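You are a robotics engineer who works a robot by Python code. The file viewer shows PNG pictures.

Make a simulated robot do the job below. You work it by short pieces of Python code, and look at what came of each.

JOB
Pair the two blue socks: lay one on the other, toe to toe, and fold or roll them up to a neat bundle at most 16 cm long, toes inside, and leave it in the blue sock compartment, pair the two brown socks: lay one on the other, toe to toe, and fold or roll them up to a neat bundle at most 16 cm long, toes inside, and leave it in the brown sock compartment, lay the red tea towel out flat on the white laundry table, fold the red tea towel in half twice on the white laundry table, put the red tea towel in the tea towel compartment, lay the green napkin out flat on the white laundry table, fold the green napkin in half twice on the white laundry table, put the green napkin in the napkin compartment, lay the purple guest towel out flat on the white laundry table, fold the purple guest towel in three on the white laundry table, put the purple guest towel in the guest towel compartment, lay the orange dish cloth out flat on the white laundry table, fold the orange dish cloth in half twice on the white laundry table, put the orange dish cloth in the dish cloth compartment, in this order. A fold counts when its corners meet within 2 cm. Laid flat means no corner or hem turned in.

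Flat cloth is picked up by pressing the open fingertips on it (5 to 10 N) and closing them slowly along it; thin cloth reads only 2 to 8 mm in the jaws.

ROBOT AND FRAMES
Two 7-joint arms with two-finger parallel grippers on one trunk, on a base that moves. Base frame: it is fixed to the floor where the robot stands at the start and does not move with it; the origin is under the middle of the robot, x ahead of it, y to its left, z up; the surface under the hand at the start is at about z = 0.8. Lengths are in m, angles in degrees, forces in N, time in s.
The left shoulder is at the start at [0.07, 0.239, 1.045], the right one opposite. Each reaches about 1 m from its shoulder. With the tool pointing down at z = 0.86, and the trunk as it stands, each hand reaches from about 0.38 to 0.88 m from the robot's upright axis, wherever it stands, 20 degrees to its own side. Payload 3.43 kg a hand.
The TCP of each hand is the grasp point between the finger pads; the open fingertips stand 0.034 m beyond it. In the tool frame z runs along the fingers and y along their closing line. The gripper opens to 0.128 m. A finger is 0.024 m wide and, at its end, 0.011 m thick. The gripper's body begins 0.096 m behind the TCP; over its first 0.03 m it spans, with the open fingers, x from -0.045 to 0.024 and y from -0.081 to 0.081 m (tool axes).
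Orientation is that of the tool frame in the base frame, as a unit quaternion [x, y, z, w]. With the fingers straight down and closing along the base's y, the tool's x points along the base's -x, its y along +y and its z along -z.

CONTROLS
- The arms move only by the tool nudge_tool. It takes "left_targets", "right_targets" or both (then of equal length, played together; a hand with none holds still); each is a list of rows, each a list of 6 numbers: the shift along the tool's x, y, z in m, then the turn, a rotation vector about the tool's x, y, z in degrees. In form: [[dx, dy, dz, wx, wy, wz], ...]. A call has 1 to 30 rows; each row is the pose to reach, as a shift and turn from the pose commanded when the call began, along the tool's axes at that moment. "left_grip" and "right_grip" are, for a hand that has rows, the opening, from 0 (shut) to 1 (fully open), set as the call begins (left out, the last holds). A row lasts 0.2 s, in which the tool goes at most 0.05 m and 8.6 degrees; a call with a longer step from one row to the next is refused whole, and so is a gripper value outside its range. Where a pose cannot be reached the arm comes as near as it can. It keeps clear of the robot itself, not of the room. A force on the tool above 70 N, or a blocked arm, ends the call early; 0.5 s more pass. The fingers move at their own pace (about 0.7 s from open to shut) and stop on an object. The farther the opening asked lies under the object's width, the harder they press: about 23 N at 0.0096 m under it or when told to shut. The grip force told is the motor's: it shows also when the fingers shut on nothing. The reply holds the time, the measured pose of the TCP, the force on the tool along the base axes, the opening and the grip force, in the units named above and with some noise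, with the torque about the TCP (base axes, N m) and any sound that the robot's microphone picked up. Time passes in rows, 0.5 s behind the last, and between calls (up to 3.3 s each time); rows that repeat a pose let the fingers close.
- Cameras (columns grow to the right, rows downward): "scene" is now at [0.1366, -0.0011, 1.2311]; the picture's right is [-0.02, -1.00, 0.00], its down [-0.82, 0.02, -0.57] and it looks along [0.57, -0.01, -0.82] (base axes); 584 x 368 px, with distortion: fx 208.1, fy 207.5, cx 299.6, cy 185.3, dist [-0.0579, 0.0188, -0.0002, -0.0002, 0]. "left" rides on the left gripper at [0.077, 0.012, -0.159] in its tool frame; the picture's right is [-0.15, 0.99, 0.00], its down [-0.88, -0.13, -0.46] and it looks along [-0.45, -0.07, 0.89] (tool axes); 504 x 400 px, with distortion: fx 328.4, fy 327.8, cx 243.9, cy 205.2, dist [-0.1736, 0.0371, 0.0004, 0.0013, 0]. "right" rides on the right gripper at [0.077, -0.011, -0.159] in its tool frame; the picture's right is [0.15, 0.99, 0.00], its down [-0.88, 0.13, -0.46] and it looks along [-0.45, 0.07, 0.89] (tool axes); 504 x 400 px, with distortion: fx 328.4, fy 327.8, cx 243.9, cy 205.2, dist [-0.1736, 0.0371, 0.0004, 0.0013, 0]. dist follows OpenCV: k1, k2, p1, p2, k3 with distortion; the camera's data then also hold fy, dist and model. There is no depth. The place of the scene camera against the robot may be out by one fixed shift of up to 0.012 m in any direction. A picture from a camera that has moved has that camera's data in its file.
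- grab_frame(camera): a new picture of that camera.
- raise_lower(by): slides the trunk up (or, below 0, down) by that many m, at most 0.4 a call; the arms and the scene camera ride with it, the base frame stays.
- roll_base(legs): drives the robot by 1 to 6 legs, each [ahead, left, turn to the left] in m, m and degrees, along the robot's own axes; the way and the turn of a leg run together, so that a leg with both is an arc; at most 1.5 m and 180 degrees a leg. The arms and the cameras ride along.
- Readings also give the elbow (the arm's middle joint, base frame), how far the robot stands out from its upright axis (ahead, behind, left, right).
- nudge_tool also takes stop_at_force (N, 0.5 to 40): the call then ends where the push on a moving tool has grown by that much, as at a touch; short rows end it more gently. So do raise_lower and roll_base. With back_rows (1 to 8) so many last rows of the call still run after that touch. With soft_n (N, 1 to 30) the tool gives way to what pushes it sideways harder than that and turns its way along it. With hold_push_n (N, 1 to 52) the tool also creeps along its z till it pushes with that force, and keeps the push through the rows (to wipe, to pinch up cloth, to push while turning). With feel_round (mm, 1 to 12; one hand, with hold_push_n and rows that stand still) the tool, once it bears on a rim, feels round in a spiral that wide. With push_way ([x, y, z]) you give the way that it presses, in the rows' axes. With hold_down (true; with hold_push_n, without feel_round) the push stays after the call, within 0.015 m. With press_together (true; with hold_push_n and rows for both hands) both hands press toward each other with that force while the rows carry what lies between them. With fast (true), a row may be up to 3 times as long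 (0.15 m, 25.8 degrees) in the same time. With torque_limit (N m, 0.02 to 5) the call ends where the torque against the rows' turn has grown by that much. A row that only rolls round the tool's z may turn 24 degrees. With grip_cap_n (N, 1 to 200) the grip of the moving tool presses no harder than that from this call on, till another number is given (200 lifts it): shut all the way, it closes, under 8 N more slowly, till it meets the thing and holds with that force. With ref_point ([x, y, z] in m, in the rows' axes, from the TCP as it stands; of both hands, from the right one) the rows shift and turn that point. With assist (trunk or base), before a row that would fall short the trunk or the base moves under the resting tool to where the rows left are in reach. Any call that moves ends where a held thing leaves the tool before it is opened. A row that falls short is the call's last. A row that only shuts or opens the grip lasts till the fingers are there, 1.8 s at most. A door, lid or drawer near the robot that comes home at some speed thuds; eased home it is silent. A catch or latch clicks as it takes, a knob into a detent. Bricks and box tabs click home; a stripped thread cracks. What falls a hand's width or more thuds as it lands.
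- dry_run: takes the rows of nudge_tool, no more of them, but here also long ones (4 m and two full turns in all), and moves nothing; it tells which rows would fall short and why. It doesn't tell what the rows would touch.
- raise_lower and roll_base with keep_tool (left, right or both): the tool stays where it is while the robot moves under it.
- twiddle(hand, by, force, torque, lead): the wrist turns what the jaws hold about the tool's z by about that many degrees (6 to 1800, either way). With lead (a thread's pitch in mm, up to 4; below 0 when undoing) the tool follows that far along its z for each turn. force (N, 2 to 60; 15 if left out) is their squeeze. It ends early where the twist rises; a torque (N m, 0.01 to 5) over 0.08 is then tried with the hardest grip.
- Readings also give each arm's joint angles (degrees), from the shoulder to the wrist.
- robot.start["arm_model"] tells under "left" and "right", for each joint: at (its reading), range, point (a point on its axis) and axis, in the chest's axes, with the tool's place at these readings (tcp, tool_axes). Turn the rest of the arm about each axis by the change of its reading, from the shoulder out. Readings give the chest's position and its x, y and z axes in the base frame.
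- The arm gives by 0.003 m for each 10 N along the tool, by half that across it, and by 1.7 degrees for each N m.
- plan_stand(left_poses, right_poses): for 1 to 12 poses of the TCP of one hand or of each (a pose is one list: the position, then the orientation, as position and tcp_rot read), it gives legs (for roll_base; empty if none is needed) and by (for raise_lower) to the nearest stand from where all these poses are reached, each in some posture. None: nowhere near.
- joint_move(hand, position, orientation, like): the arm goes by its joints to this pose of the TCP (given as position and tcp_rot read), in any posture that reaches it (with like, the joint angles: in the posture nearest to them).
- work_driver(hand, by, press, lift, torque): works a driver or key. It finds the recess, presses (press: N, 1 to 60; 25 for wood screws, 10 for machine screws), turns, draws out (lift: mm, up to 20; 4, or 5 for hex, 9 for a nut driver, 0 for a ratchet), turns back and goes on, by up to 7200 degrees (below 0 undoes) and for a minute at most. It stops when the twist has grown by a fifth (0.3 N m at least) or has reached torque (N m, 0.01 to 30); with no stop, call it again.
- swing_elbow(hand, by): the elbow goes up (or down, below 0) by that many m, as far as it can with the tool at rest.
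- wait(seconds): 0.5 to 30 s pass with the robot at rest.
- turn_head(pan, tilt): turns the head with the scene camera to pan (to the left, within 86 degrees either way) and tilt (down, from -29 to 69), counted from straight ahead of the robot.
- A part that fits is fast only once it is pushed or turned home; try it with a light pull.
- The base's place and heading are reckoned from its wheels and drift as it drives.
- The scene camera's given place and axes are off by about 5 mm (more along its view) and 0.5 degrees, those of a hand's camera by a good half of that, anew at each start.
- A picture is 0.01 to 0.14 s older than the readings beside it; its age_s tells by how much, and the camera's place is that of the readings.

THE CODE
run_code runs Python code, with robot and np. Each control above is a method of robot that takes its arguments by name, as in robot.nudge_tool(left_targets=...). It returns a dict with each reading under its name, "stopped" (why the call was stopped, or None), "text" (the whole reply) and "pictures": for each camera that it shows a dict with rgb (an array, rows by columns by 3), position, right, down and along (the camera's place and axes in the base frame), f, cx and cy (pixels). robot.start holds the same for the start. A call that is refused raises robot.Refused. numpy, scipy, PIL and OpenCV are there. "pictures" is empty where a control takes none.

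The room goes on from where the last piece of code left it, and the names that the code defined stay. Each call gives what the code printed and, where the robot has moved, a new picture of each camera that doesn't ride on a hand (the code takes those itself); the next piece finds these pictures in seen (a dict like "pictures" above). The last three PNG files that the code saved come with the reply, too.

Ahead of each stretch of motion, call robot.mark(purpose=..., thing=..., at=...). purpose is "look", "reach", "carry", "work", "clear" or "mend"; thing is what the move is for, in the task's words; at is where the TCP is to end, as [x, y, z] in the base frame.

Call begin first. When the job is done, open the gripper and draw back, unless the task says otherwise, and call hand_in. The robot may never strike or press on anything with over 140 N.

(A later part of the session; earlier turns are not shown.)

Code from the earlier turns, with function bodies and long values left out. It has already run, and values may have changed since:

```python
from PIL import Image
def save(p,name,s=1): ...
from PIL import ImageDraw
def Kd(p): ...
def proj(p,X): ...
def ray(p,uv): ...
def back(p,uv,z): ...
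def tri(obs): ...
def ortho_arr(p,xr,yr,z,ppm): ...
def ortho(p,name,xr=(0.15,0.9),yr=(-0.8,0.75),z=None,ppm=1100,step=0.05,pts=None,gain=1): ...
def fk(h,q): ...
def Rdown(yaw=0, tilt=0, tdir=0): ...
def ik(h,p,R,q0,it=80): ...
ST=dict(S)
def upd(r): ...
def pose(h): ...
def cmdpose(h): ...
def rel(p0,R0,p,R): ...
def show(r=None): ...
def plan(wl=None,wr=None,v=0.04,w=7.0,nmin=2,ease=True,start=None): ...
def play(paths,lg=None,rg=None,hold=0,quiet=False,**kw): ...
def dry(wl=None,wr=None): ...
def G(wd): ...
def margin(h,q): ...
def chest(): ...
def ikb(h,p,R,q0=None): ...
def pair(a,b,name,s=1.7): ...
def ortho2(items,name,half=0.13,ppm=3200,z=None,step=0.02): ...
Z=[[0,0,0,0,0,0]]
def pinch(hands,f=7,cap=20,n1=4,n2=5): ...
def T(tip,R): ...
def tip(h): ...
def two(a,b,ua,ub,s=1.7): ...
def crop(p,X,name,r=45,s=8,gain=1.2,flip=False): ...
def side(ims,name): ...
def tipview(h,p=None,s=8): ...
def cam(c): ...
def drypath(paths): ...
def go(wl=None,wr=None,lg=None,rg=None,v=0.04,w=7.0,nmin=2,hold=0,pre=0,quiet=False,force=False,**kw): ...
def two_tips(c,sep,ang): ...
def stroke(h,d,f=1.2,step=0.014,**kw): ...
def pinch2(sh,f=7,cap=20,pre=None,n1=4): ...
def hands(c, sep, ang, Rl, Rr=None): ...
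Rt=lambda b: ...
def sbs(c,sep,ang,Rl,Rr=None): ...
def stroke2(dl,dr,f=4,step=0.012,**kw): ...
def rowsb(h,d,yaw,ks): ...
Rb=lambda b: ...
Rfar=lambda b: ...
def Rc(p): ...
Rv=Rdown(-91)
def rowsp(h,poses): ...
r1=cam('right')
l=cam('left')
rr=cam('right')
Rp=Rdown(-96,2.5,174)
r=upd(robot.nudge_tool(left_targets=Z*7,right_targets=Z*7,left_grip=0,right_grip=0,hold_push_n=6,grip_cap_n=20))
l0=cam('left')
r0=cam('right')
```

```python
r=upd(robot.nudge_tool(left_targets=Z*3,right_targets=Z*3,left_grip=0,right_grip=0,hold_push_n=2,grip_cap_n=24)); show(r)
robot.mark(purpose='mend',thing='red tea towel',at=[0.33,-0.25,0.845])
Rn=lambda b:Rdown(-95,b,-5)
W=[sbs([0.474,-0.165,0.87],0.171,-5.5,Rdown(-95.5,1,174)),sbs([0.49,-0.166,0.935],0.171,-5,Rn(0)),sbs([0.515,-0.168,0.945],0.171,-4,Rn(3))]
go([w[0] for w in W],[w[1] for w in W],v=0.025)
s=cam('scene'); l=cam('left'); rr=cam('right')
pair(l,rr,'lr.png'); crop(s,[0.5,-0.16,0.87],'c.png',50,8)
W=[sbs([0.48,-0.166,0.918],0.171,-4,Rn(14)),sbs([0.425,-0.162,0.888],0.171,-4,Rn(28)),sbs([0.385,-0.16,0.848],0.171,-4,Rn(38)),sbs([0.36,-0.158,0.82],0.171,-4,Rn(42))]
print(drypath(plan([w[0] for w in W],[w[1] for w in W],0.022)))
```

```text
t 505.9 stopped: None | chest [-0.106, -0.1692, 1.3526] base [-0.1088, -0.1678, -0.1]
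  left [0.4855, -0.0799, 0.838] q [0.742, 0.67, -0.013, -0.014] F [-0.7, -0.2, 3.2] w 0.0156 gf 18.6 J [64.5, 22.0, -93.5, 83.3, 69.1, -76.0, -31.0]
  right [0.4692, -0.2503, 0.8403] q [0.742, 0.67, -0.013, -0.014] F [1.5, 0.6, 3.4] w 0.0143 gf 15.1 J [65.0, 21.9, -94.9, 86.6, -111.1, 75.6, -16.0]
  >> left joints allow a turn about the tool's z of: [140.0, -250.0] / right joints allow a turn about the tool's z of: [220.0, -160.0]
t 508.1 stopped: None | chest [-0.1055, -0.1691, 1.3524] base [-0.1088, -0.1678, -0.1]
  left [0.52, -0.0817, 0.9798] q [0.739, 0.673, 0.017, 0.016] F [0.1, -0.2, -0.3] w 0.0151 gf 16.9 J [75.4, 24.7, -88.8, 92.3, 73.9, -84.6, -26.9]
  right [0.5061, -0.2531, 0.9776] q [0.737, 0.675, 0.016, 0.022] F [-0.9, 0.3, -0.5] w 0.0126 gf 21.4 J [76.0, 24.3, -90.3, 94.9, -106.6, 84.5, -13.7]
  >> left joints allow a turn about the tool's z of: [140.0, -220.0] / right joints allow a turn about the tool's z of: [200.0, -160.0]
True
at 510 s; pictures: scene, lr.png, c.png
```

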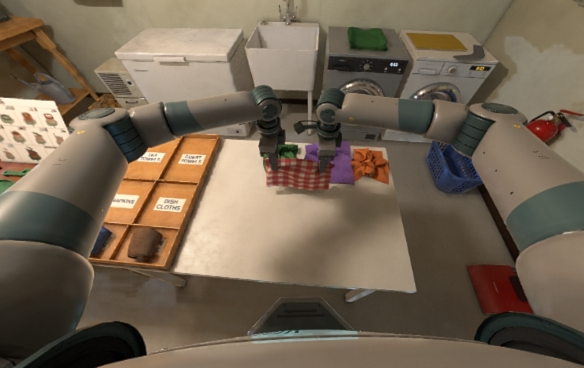

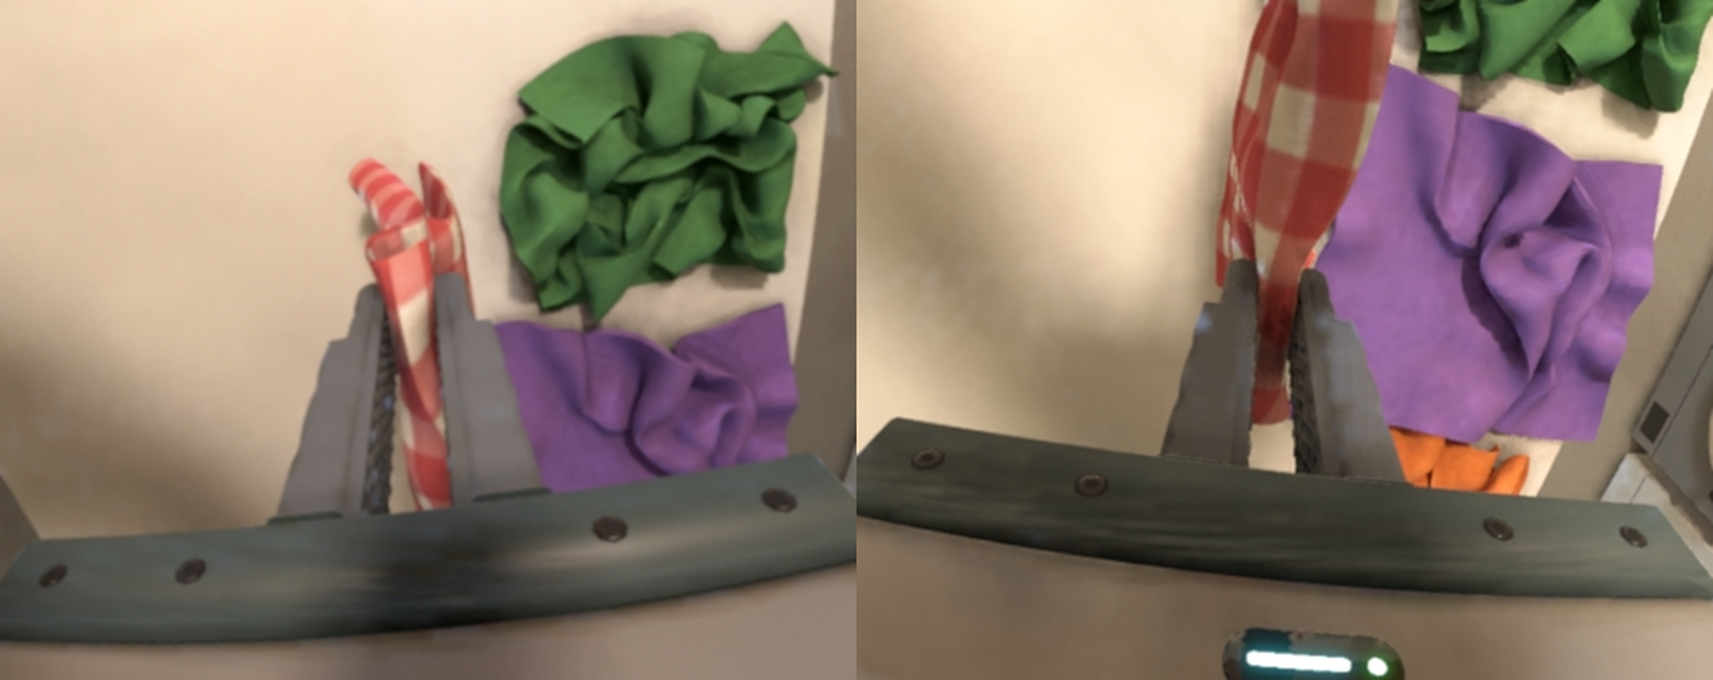

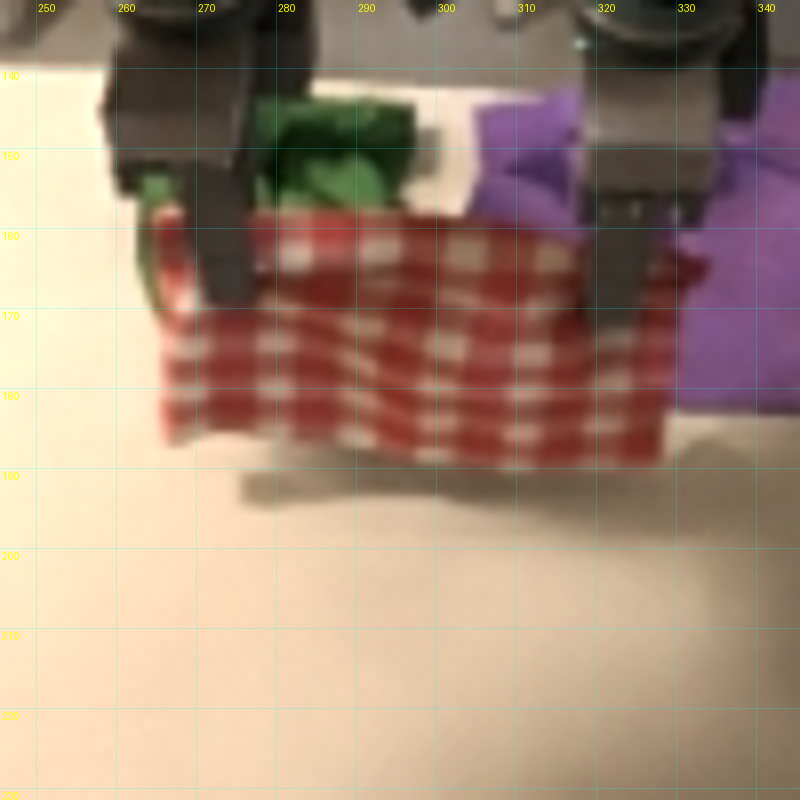

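```python
p=cam('scene'); save(p,'s.png',2.4)
print({k:v for k,v in ST.items()})
```

```text
.5933, 0.2912, 1.1499]\nleft_tcp_rot: [-0.001, 1.0, 0.0, -0.001]\nleft_contact_force: [-0.3, 0.0, 0.7]\nleft_torque: [-0.03, 0.02, -0.03]\nleft_width: 0.1277\nleft_finger_force: 0.0\nleft_joint angles: [122.4, 40.1, -88.0, 82.0, 112.9, -115.2, 47.6]\nleft_elbow: [0.3624, 0.4919, 1.2328]\nright_position: [0.6892, -0.2209, 1.0468]\nright_tcp_rot: [0.001, 1.0, 0.001, 0.0]\nright_contact_force: [0.0, 0.0, 0.6]\nright_torque: [0.0, -0.02, 0.03]\nright_width: 0.1281\nright_finger_force: 0.1\nright_joint angles: [102.7, 28.4, -72.8, 72.0, -86.1, 115.3, -133.8]\nright_elbow: [0.4515, -0.4145, 1.1428]\ntrunk travel left (down, up): [-0.525, 0.415]\nrobot x, y, heading: [0.0014, -0.0018, -0.0]\nstands out: [0.747, 0.299, 0.566, 0.499]\nchest position: [0.0047, 0.0002, 1.0435]\nchest axes: [[1.0, 0.0, -0.0046], [0.0, 1.0, -0.0003], [0.0046, 0.0003, 1.0]]\nhead pan, tilt: [-1.1, 55.1]', 't': 508.1, 'left_position': [0.52, -0.0817, 0.9798], 'left_tcp_rot': [0.739, 0.673, 0.017, 0.016], 'left_contact_force': [0.1, -0.2, -0.3], 'left_torque': [-0.04, 0.0, 0.01], 'left_width': 0.0151, 'left_finger_force': 16.9, 'left_joint angles': [75.4, 24.7, -88.8, 92.3, 73.9, -84.6, -26.9], 'left_elbow': [0.3481, 0.2179, 1.2494], 'right_position': [0.5061, -0.2531, 0.9776], 'right_tcp_rot': [0.737, 0.675, 0.016, 0.022], 'right_contact_force': [-0.9, 0.3, -0.5], 'right_torque': [0.0, -0.02, 0.03], 'right_width': 0.0126, 'right_finger_force': 21.4, 'right_joint angles': [76.0, 24.3, -90.3, 94.9, -106.6, 84.5, -13.7], 'right_elbow': [0.3483, -0.555, 1.2545], 'trunk travel left (down, up)': [-0.832, 0.108], 'robot x, y, heading': [-0.1088, -0.1678, -0.1], 'stands out': [0.694, 0.299, 0.458, 0.453], 'chest position':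 [-0.1055, -0.1691, 1.3524], 'chest axes': [[1.0, -0.0038, -0.0048], [0.0038, 1.0, 0.0], [0.0048, 0.0, 1.0]], 'head pan, tilt': [-1.1, 55.1], 'pictures': {'scene': {'position': array([ 1.3660e-01, -1.1000e-03,  1.2311e+00]), 'right': array([-1.940e-02, -9.998e-01,  4.000e-04]), 'down': array([-0.8225,  0.0157, -0.5685]), 'along': array([ 0.5684, -0.0114, -0.8227]), 'f': 208.1, 'cx': 299.6, 'cy': 185.3, 'fy': 207.5, 'dist': array([-0.0579,  0.0188, -0.0002, -0.0002,  0.    ]), 'model': 'radial', 'age_s': 0.056, 'rgb': array([[[ 51,  39,  20],
        [ 55,  39,  18],
        [ 80,  56,  32],
        ...,
        [ 67,  61,  52],
        [ 63,  58,  48],
        [ 62,  57,  47]],

       [[ 50,  38,  20],
        [ 51,  37,  18],
        [ 62,  42,  20],
        ...,
        [ 63,  56,  48],
        [ 60,  54,  45],
        [ 57,  51,  42]],

       [[ 48,  36,  20],
        [ 49,  37,  19],
        [ 53,  37,  17],
        ...,
        [ 60,  54,  46],
        [ 57,  51,  43],
        [ 54,  48,  40]],

       ...,

       [[ 41,  45,  40],
        [ 41,  46,  40],
        [ 40,  45,  40],
        ...,
        [ 89,  78,  66],
        [ 75,  65,  54],
        [ 62,  54,  43]],

       [[ 39,  44,  39],
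        [ 39,  44,  38],
        [ 39,  43,  38],
        ...,
        [106,  91,  77],
        [101,  87,  73],
        [ 98,  86,  71]],

       [[ 31,  37,  32],
        [ 35,  41,  34],
        [ 37,  42,  37],
        ...,
        [107,  92,  77],
        [107,  92,  76],
        [108,  94,  77]]], shape=(368, 584, 3), dtype=uint8)}, 'right': {'position': array([ 0.6114, -0.2311,  1.2081]), 'right': array([-1.472e-01,  9.891e-01,  8.000e-04]), 'down': array([0.8807, 0.1308, 0.4554]), 'along': array([ 0.4503,  0.0678, -0.8903]), 'f': 328.4, 'cx': 243.9, 'cy': 205.2, 'fy': 327.8, 'dist': array([-0.1736,  0.0371,  0.0004,  0.0013,  0.    ]), 'model': 'radial', 'age_s': 0.041, 'rgb': array([[[216, 110,  49],
        [216, 110,  49],
        [218, 112,  50],
        ...,
        [125,  84,  57],
        [125,  85,  57],
        [124,  85,  56]],

       [[217, 112,  50],
        [218, 113,  50],
        [219, 113,  50],
        ...,
        [126,  85,  57],
        [126,  85,  57],
        [126,  86,  58]],

       [[217, 113,  51],
        [217, 114,  50],
        [216, 112,  48],
        ...,
        [125,  85,  56],
        [125,  85,  56],
        [128,  87,  60]],

       ...,

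       [[ 63,  53,  41],
        [ 64,  54,  42],
        [ 62,  52,  40],
        ...,
        [102,  89,  83],
        [103,  90,  84],
        [102,  91,  85]],

       [[ 62,  53,  42],
        [ 63,  54,  43],
        [ 64,  54,  43],
        ...,
        [103,  91,  84],
        [100,  89,  82],
        [101,  91,  85]],

       [[ 64,  55,  45],
        [ 63,  54,  44],
        [ 64,  54,  43],
        ...,
        [101,  90,  83],
        [101,  90,  84],
        [ 99,  90,  84]]], shape=(400, 504, 3), dtype=uint8)}, 'left': {'position': array([0.5184, 0.3017, 1.3082]), 'right': array([ 0.1458,  0.9893, -0.0026]), 'down': array([ 0.881 , -0.1287,  0.4552]), 'along': array([ 0.45  , -0.0687, -0.8905]), 'f': 328.4, 'cx': 243.9, 'cy': 205.2, 'fy': 327.8, 'dist': array([-0.1736,  0.0371,  0.0004,  0.0013,  0.    ]), 'model': 'radial', 'age_s': 0.036, 'rgb': array([[[ 95,  76,  62],
        [108,  89,  74],
        [123, 104,  87],
        ...,
        [236, 161, 100],
        [233, 157,  97],
        [207, 132,  74]],

       [[ 84,  65,  49],
        [ 97,  78,  62],
        [115,  97,  80],
        ...,
        [235, 159,  98],
        [226, 151,  92],
        [201, 127,  72]],

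       [[ 80,  58,  41],
        [ 87,  67,  50],
        [101,  82,  65],
        ...,
        [232, 157,  97],
        [218, 145,  88],
        [189, 117,  65]],

       ...,

       [[ 73,  60,  49],
        [ 72,  59,  48],
        [ 73,  61,  51],
        ...,
        [ 58,  43,  35],
        [ 59,  46,  36],
        [ 60,  46,  36]],

       [[ 72,  59,  48],
        [ 72,  59,  49],
        [ 73,  60,  50],
        ...,
        [ 58,  44,  36],
        [ 59,  45,  37],
        [ 59,  45,  35]],

       [[ 73,  60,  49],
        [ 72,  59,  49],
        [ 72,  60,  50],
        ...,
        [ 58,  44,  36],
        [ 57,  44,  36],
        [ 58,  44,  35]]], shape=(400, 504, 3), dtype=uint8)}}, 'arm_model': {'left': {'at': [122.4, 40.08, -87.95, 82.02, 112.9, -115.22, 47.65], 'range': [[-66.0, 170.0], [-23.0, 147.0], [-147.0, 147.0], [2.0, 144.0], [-164.0, 164.0], [-115.0, 115.0], [-172.0, 172.0]], 'point': [[0.0652, 0.1629, 0.0007], [0.0652, 0.2391, 0.0007], [0.148, 0.3218, 0.0538], [0.3582, 0.4899, 0.19], [0.4421, 0.4423, 0.2481], [0.581, 0.2894, 0.3467], [0.5814, 0.2894, 0.2917]], 'axis': [[0.0, -1.0, -0.0003], [-0.5396, -0.0003, 0.8419], [-0.6441, -0.6438, -0.4131], [0.5586, -0.027, -0.829], [-0.6069, 0.6679, -0.4308], [-0.7381, -0.6746, -0.0061], [-0.0079, -0.0003, 1.0]], 'slides': [False, False, False, False, False, False, False], 'tcp': [0.5828, 0.2894, 0.1107], 'tool_axes': [[-1.0, -0.0012, -0.0079], [-0.0012, 1.0, 0.0003], [0.0079, 0.0003, -1.0]]}, 'right': {'at': [102.72, 28.39, -72.79, 72.02, -86.08, 115.3, -133.79], 'range': [[-66.0, 170.0], [-23.0, 147.0], [-147.0, 147.0], [2.0, 144.0], [-164.0, 164.0], [-115.0, 115.0], [-172.0, 172.0]], 'point': [[0.0652, -0.1636, 0.0006], [0.0652, -0.2398, 0.0006], [0.1754, -0.3009, 0.026], [0.4447, -0.4161, 0.0979],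 [0.5346, -0.3691, 0.1467], [0.6771, -0.2198, 0.2457], [0.6775, -0.2197, 0.1907]], 'axis': [[0.0, -1.0, -0.0003], [0.2246, 0.0003, -0.9744], [0.8572, -0.4756, 0.1975], [-0.3517, -0.2606, 0.8991], [0.6224, 0.6523, 0.4325], [-0.7216, 0.6923, -0.0057], [0.008, 0.0002, -1.0]], 'slides': [False, False, False, False, False, False, False], 'tcp': [0.679, -0.2197, 0.0097], 'tool_axes': [[-1.0, 0.0003, -0.008], [0.0003, 1.0, 0.0002], [0.008, 0.0002, -1.0]]}}, "left joints allow a turn about the tool's z of": [140.0, -220.0], "right joints allow a turn about the tool's z of": [200.0, -160.0], 'left_mean force': [-0.12, -0.57, 4.09], 'right_mean force': [1.51, 0.79, 4.68], 'right hand out of reach, approached as far as the arm can': 'row 12 (row 12: joint 4 at its end (1 is at the shoulder); short by 0.029 m and 2.0 degrees)', 'left_still pressing with': 12}
at 510 s; pictures: s.png
```

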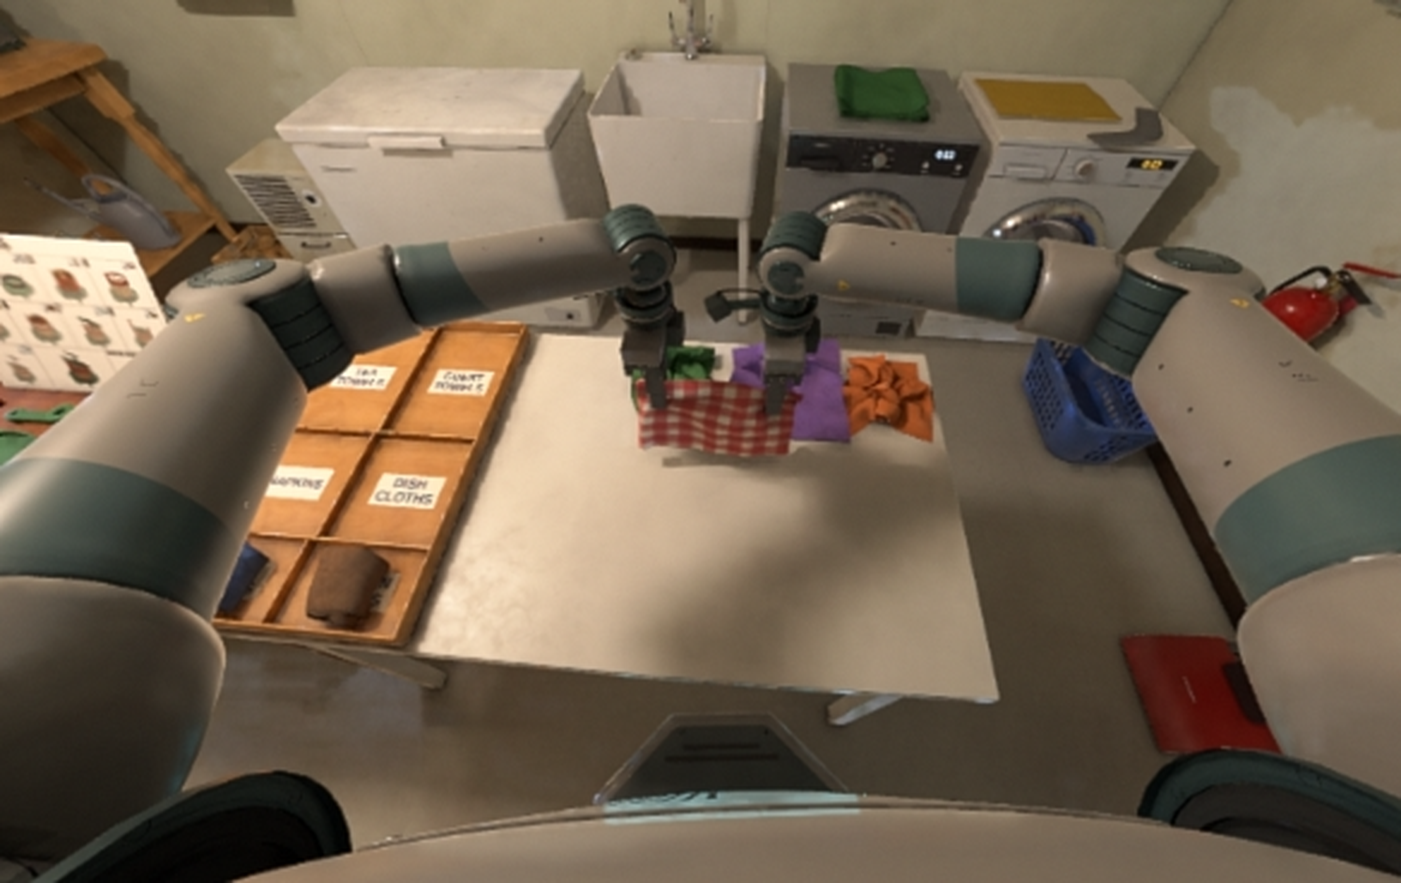

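```python
robot.mark(purpose='mend',thing='red tea towel',at=[float(v) for v in W[-1][1][0]])
r=go([w[0] for w in W],[w[1] for w in W],v=0.022)
ps=cam('scene'); pl=cam('left'); pr=cam('right'); pair(pl,pr,'h.png'); ortho(ps,'o.png',xr=(0.25,0.65),yr=(-0.4,0.05),ppm=2200)
```

```text
t 513.3 stopped: None | chest [-0.1064, -0.1676, 1.3519] base [-0.1088, -0.1678, -0.1]
  left [0.3442, -0.072, 0.8449] q [0.689, 0.631, 0.242, 0.263] F [0.2, 0.3, 0.0] w 0.0155 gf 17.1 J [50.4, 31.1, -109.9, 124.9, -2.9, -89.9, 13.2]
  right [0.3309, -0.2403, 0.8469] q [0.69, 0.63, 0.24, 0.263] F [0.4, -0.5, -0.7] w 0.0124 gf 20.9 J [71.0, 9.2, -136.3, 122.6, -163.8, 97.1, 52.5]
  >> left joints allow a turn about the tool's z of: [220.0, -250.0] / right joints allow a turn about the tool's z of: [120.0, -230.0]
at 513 s; pictures: scene, h.png, o.png
```

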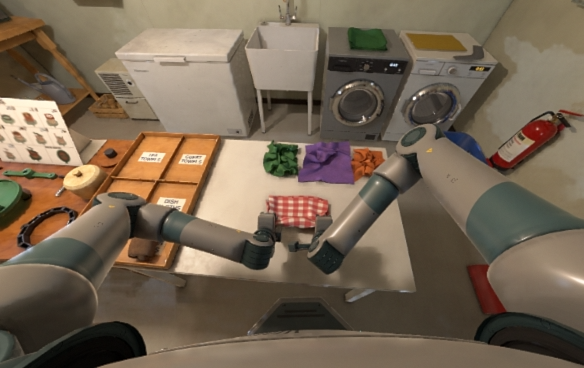

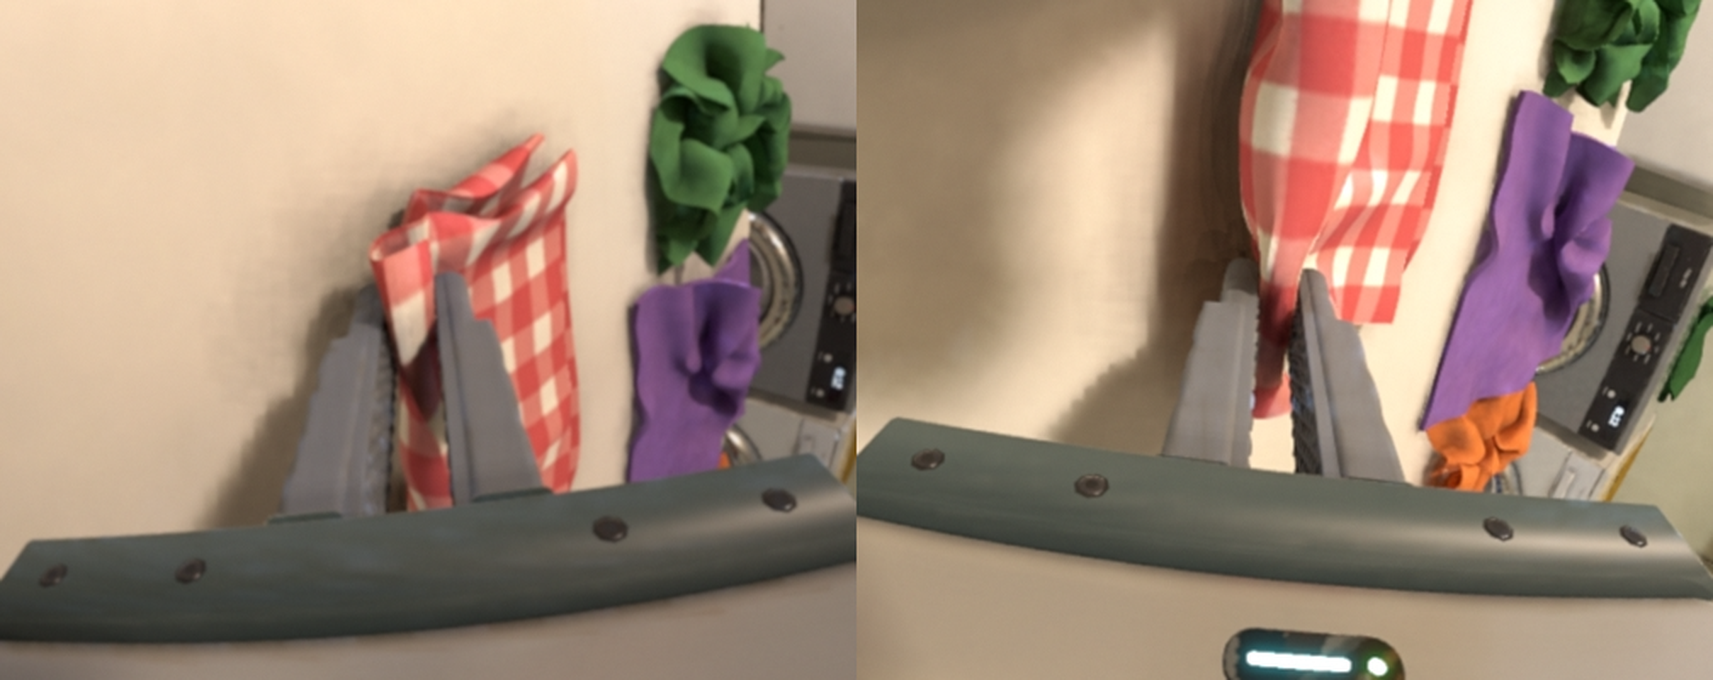

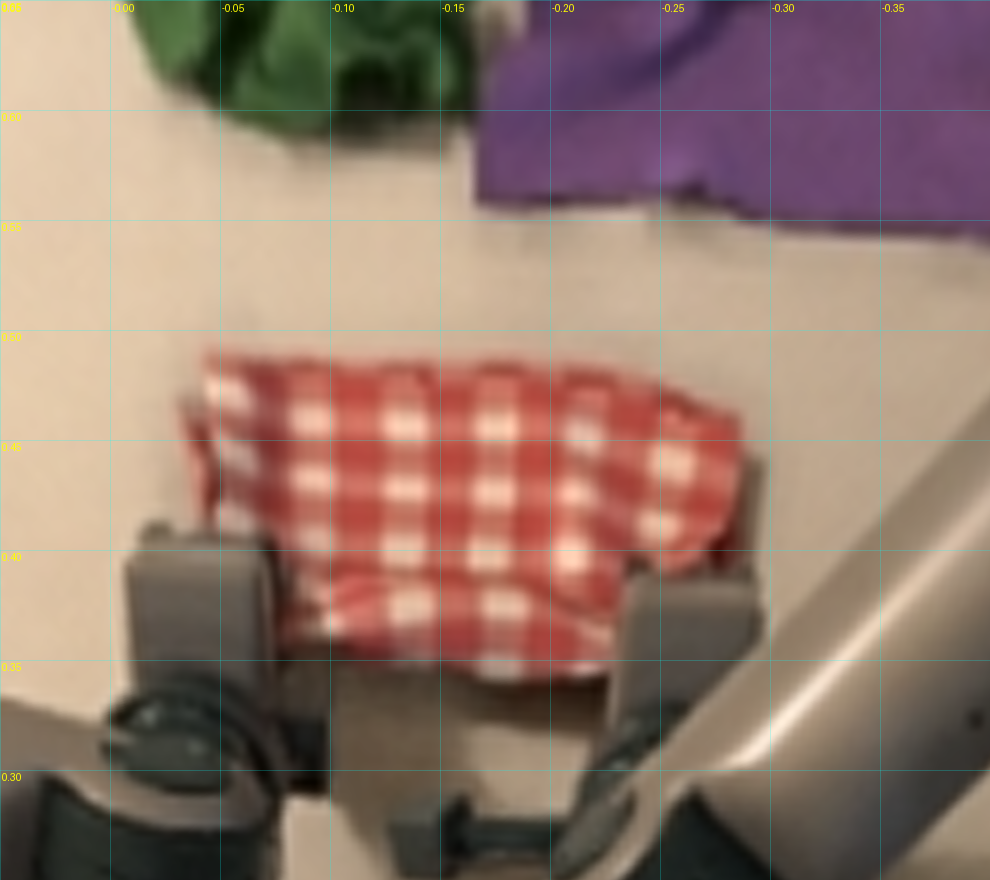

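```python
pl_,Rl_=cmdpose('left'); pr_,Rr_=cmdpose('right')
ex=np.array([np.cos(np.radians(-5)),np.sin(np.radians(-5)),0]); ez=np.array([0,0,1.])
def wd(p,R): return [(p+0.006*ez-0.002*ex,R),(p+0.018*ez-0.025*ex,R),(p+0.05*ez-0.05*ex,Rn(34)),(p+0.10*ez-0.03*ex,Rn(20))]
a=wd(pl_,Rl_); b=wd(pr_,Rr_)
robot.mark(purpose='clear',thing='red tea towel',at=[float(v) for v in b[-1][0]])
pa=plan(a,b,v=0.018,w=5)
print(drypath(pa),len(pa['left']))
pa={h:[ (lambda q:(q[0]+0.003*ez,q[1]))(cmdpose(h))]*1+x for h,x in pa.items()}
r=play(pa,lg=G(0.04),rg=G(0.04))
ps=cam('scene'); pl=cam('left'); pr=cam('right'); pair(pl,pr,'h.png'); ortho(ps,'o.png',xr=(0.25,0.65),yr=(-0.4,0.05),ppm=2200)
```

```text
True 9
t 516.0 stopped: None | chest [-0.107, -0.1675, 1.3521] base [-0.1088, -0.1678, -0.1]
  left [0.3125, -0.0695, 0.944] q [0.726, 0.666, 0.116, 0.129] F [-0.3, -0.1, -0.7] w 0.0404 gf 0.1 J [59.8, 32.5, -94.6, 137.0, 37.2, -97.4, 7.5]
  right [0.3009, -0.2374, 0.9469] q [0.725, 0.665, 0.118, 0.131] F [0.3, -1.1, -0.8] w 0.0403 gf 0.1 J [83.5, 16.7, -121.3, 135.3, -134.8, 85.9, 42.8]
  >> left joints allow a turn about the tool's z of: [220.0, -190.0] / right joints allow a turn about the tool's z of: [160.0, -240.0]
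at 516 s; pictures: scene, h.png, o.png
```

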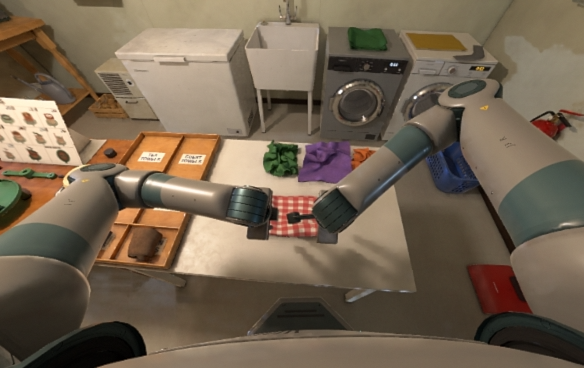

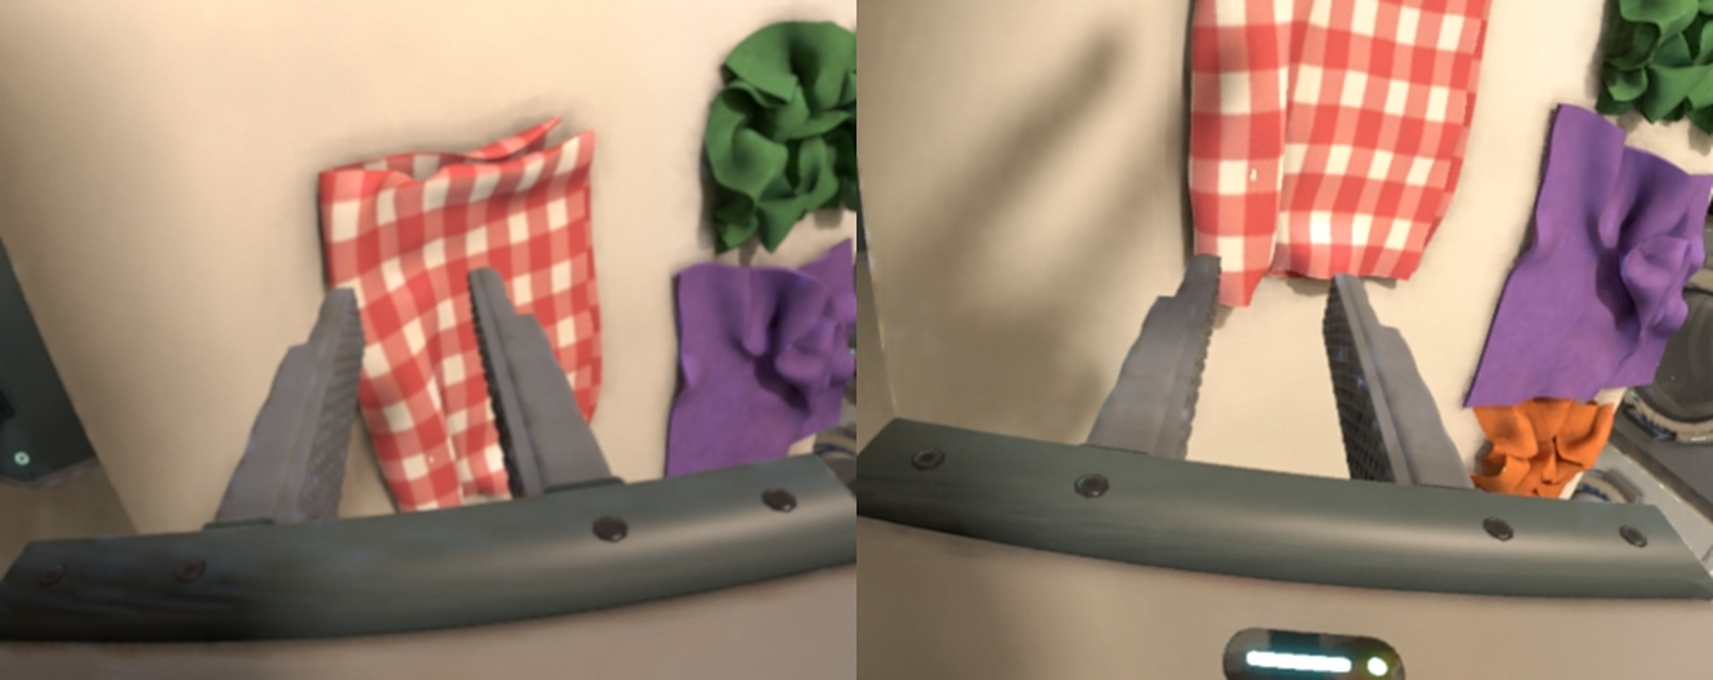

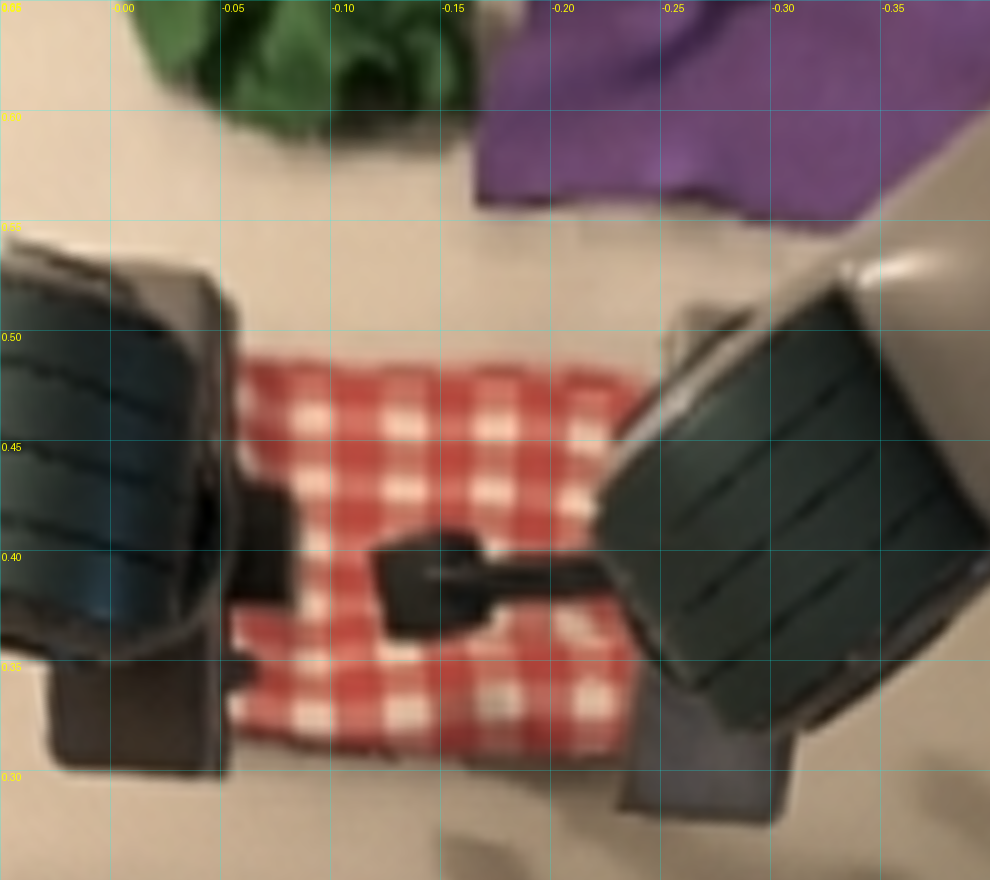

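```python
side([crop(pr,(0.45,-0.275,0.806),None,r=55,s=8),crop(pr,(0.35,-0.275,0.806),None,r=55,s=8)],'c.png')
ortho(pr,'o.png',xr=(0.26,0.54),yr=(-0.34,-0.10),ppm=3500,step=0.02,z=0.806)
```

```text
at 516 s; pictures: c.png, o.png
```

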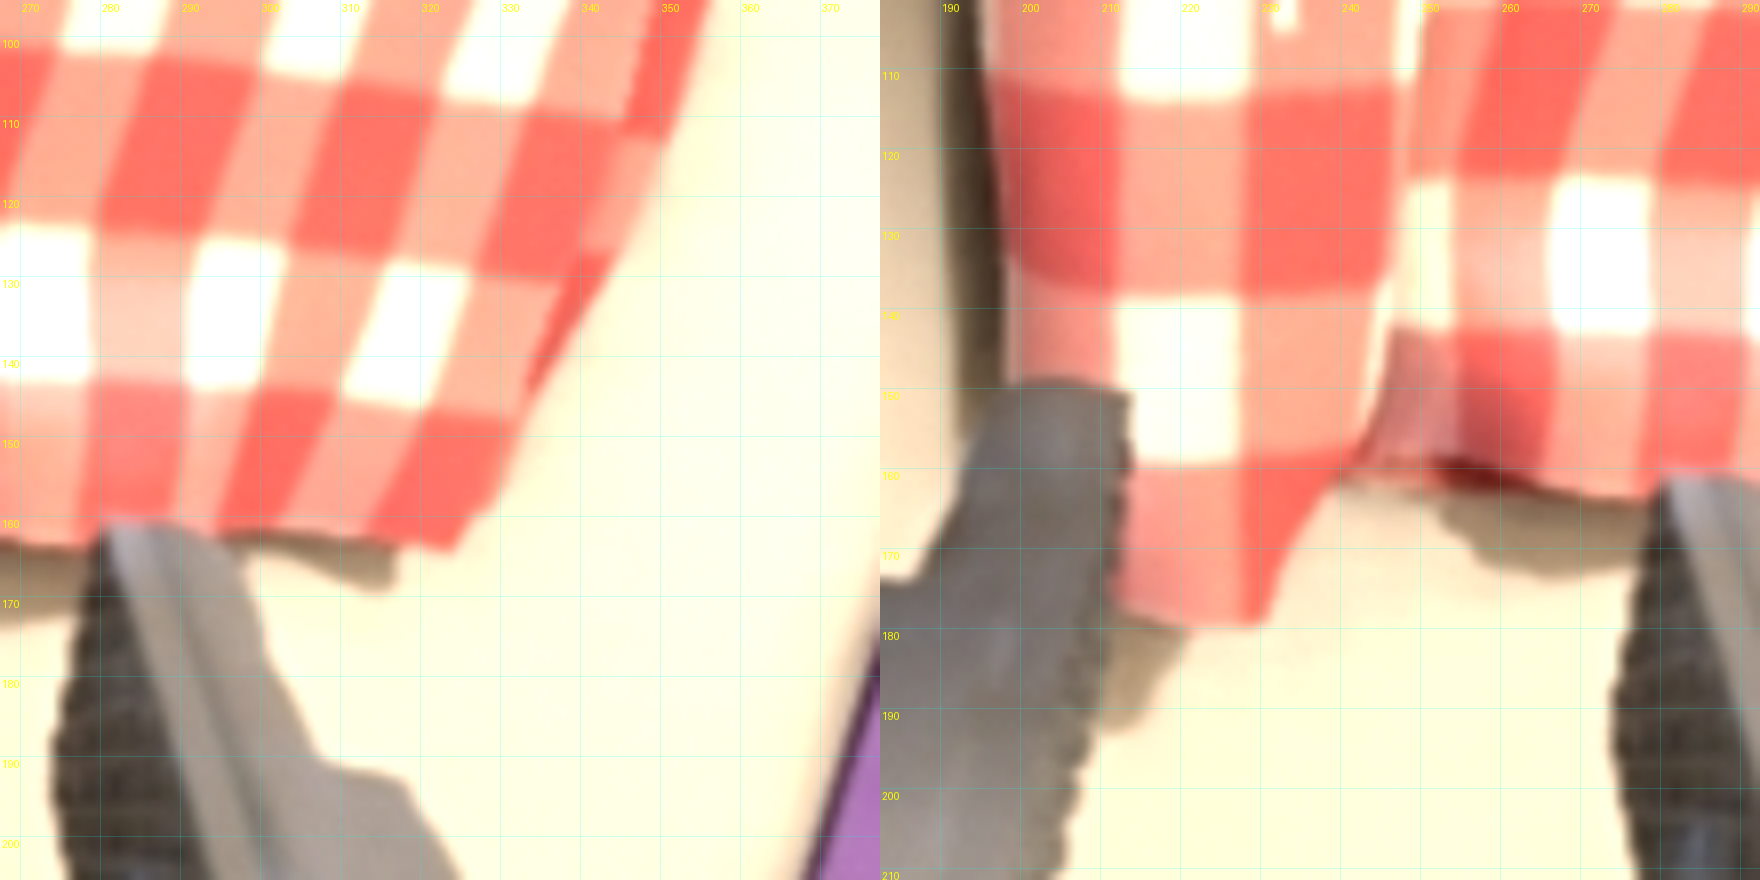

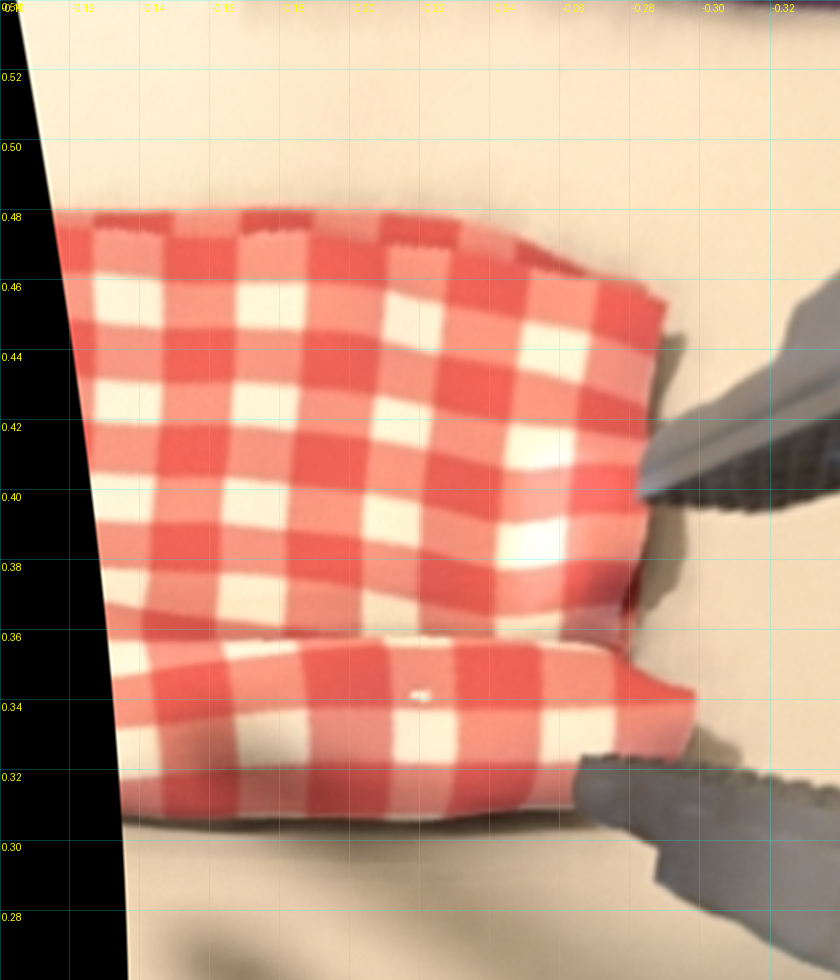

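```python
Rs=Rdown(-95,55,85)
tgt=T((0.425,-0.39,0.835),Rs)
robot.mark(purpose='look',thing='red tea towel',at=[float(v) for v in tgt[0]])
pr0=pr
r=go(None,[T((0.39,-0.35,0.90),Rdown(-95,30,70)),tgt],v=0.04)
pr=cam('right'); save(pr,'h.png',2); crop(pr,(0.43,-0.28,0.808),'c.png',r=90,s=8)
```

```text
t 519.3 stopped: None | chest [-0.1068, -0.1713, 1.3546] base [-0.1088, -0.1678, -0.1]
  left [0.3146, -0.0699, 0.9445] q [0.725, 0.666, 0.117, 0.13] F [0.1, 0.2, 0.1] w 0.0404 gf 0.1 J [59.5, 32.5, -94.9, 136.6, 36.6, -97.0, 7.4]
  right [0.4231, -0.417, 0.8521] q [0.653, 0.598, 0.342, -0.315] F [-1.1, 0.8, 0.2] w 0.0403 gf 0.1 J [51.4, 55.9, -91.1, 85.3, -36.9, 40.0, -103.5]
  >> right joints allow a turn about the tool's z of: [320.0, -80.0]
at 519 s; pictures: scene, h.png, c.png
```

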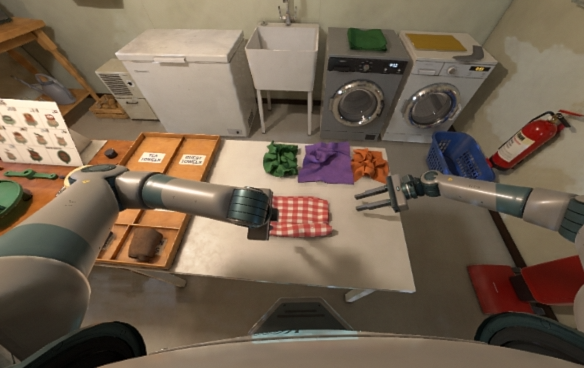

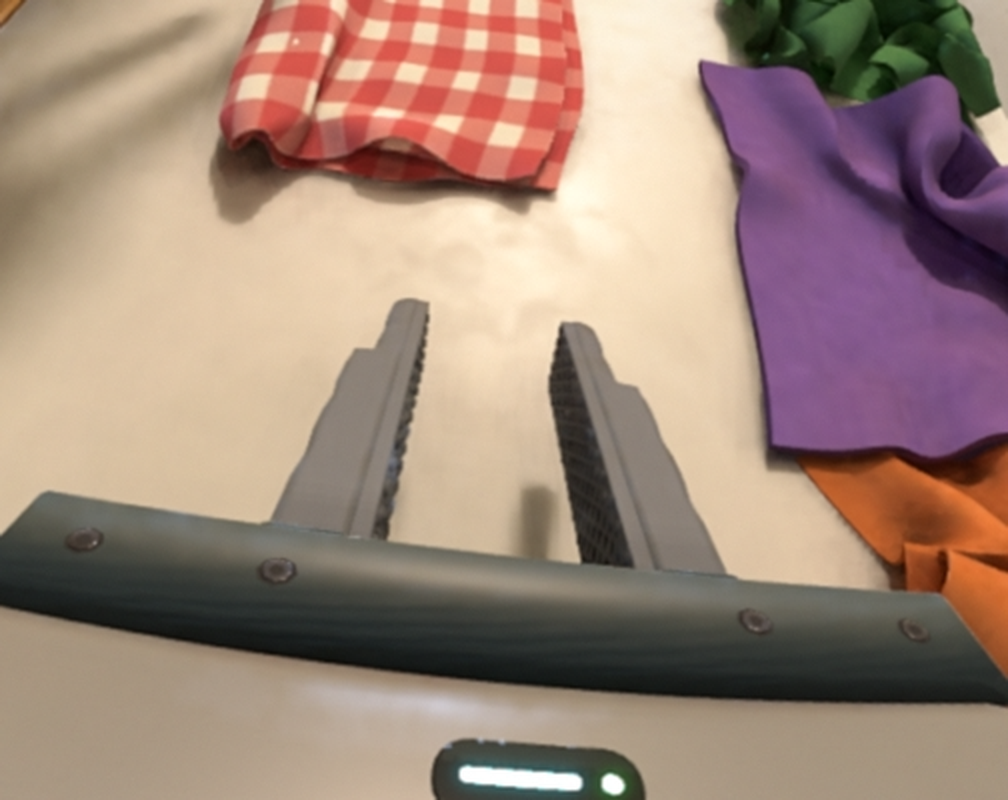

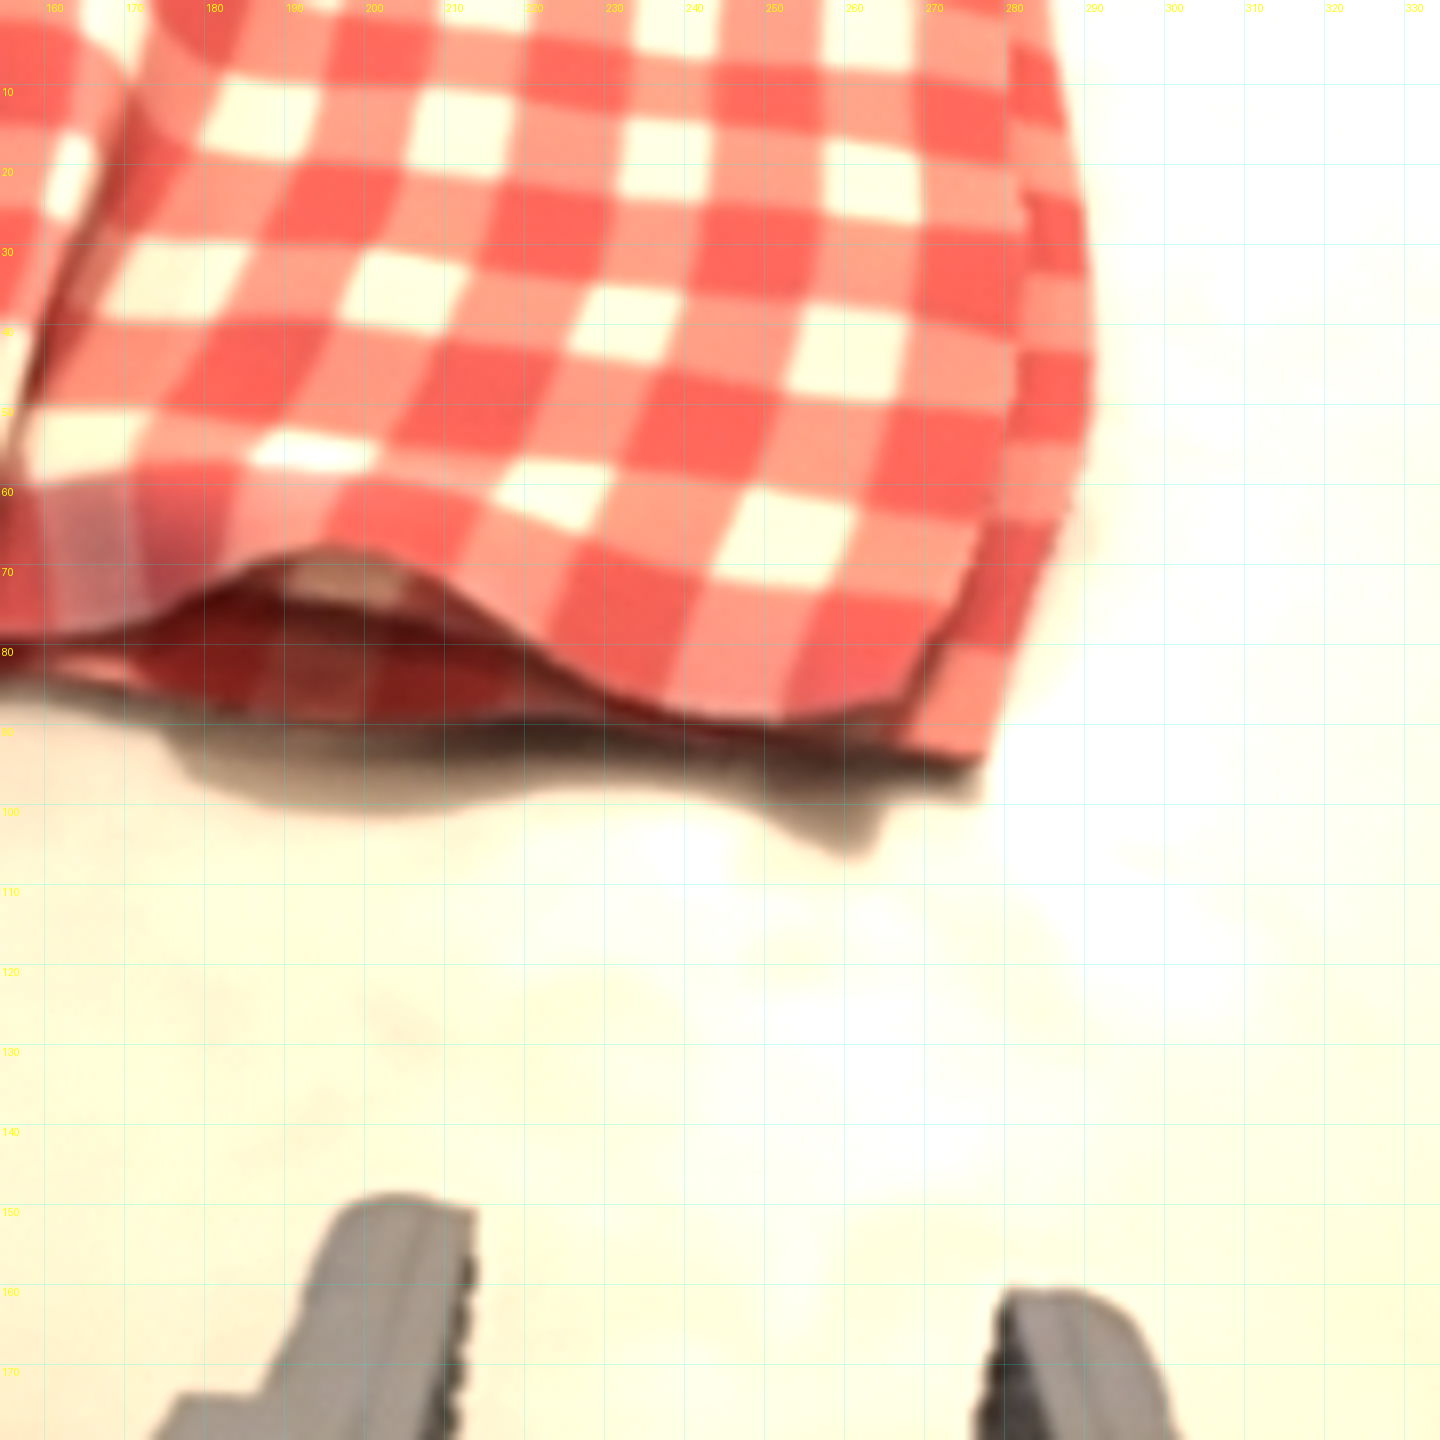

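```python
def avg(c,n=6):
    ps_=[cam(c) for i in range(n)]; q=dict(ps_[-1]); q['rgb']=np.mean([x['rgb'].astype(float) for x in ps_],0); return q
def zoom(p,u0,u1,v0,v1,name,s=10,gam=1.0,st=10):
    a=np.asarray(p['rgb'],float)[v0:v1,u0:u1]/255; a=(np.clip(a,0,1)**gam*255).astype(np.uint8)
    im=Image.fromarray(a).resize((a.shape[1]*s,a.shape[0]*s),Image.BICUBIC); d=ImageDraw.Draw(im,'RGBA')
    for u in range((u0//st+1)*st,u1,st):
        c=(u-u0+.5)*s; d.line([(c,0),(c,im.height)],fill=(0,255,255,40)); d.text((c+2,2),str(u),fill=(0,0,255))
    for v in range((v0//st+1)*st,v1,st):
        c=(v-v0+.5)*s; d.line([(0,c),(im.width,c)],fill=(0,255,255,40)); d.text((2,c+2),str(v),fill=(0,0,255))
    if name: im.save(name)
    return im
q=avg('right',8)
zoom(q,100,300,40,115,'c.png',s=9,gam=0.55)
print(tri([(pr0,(324.3,164.3)),(pr,(267.5,87))]), tri([(pr0,(329.5,157.5)),(pr,(277.3,94.5))]))
```

```text
(array([ 0.4482262 , -0.28689795,  0.81348791]), [0.0001, 0.0001]) (array([ 0.45987679, -0.28357665,  0.80355981]), [0.001, 0.001])
at 519 s; pictures: c.png
```

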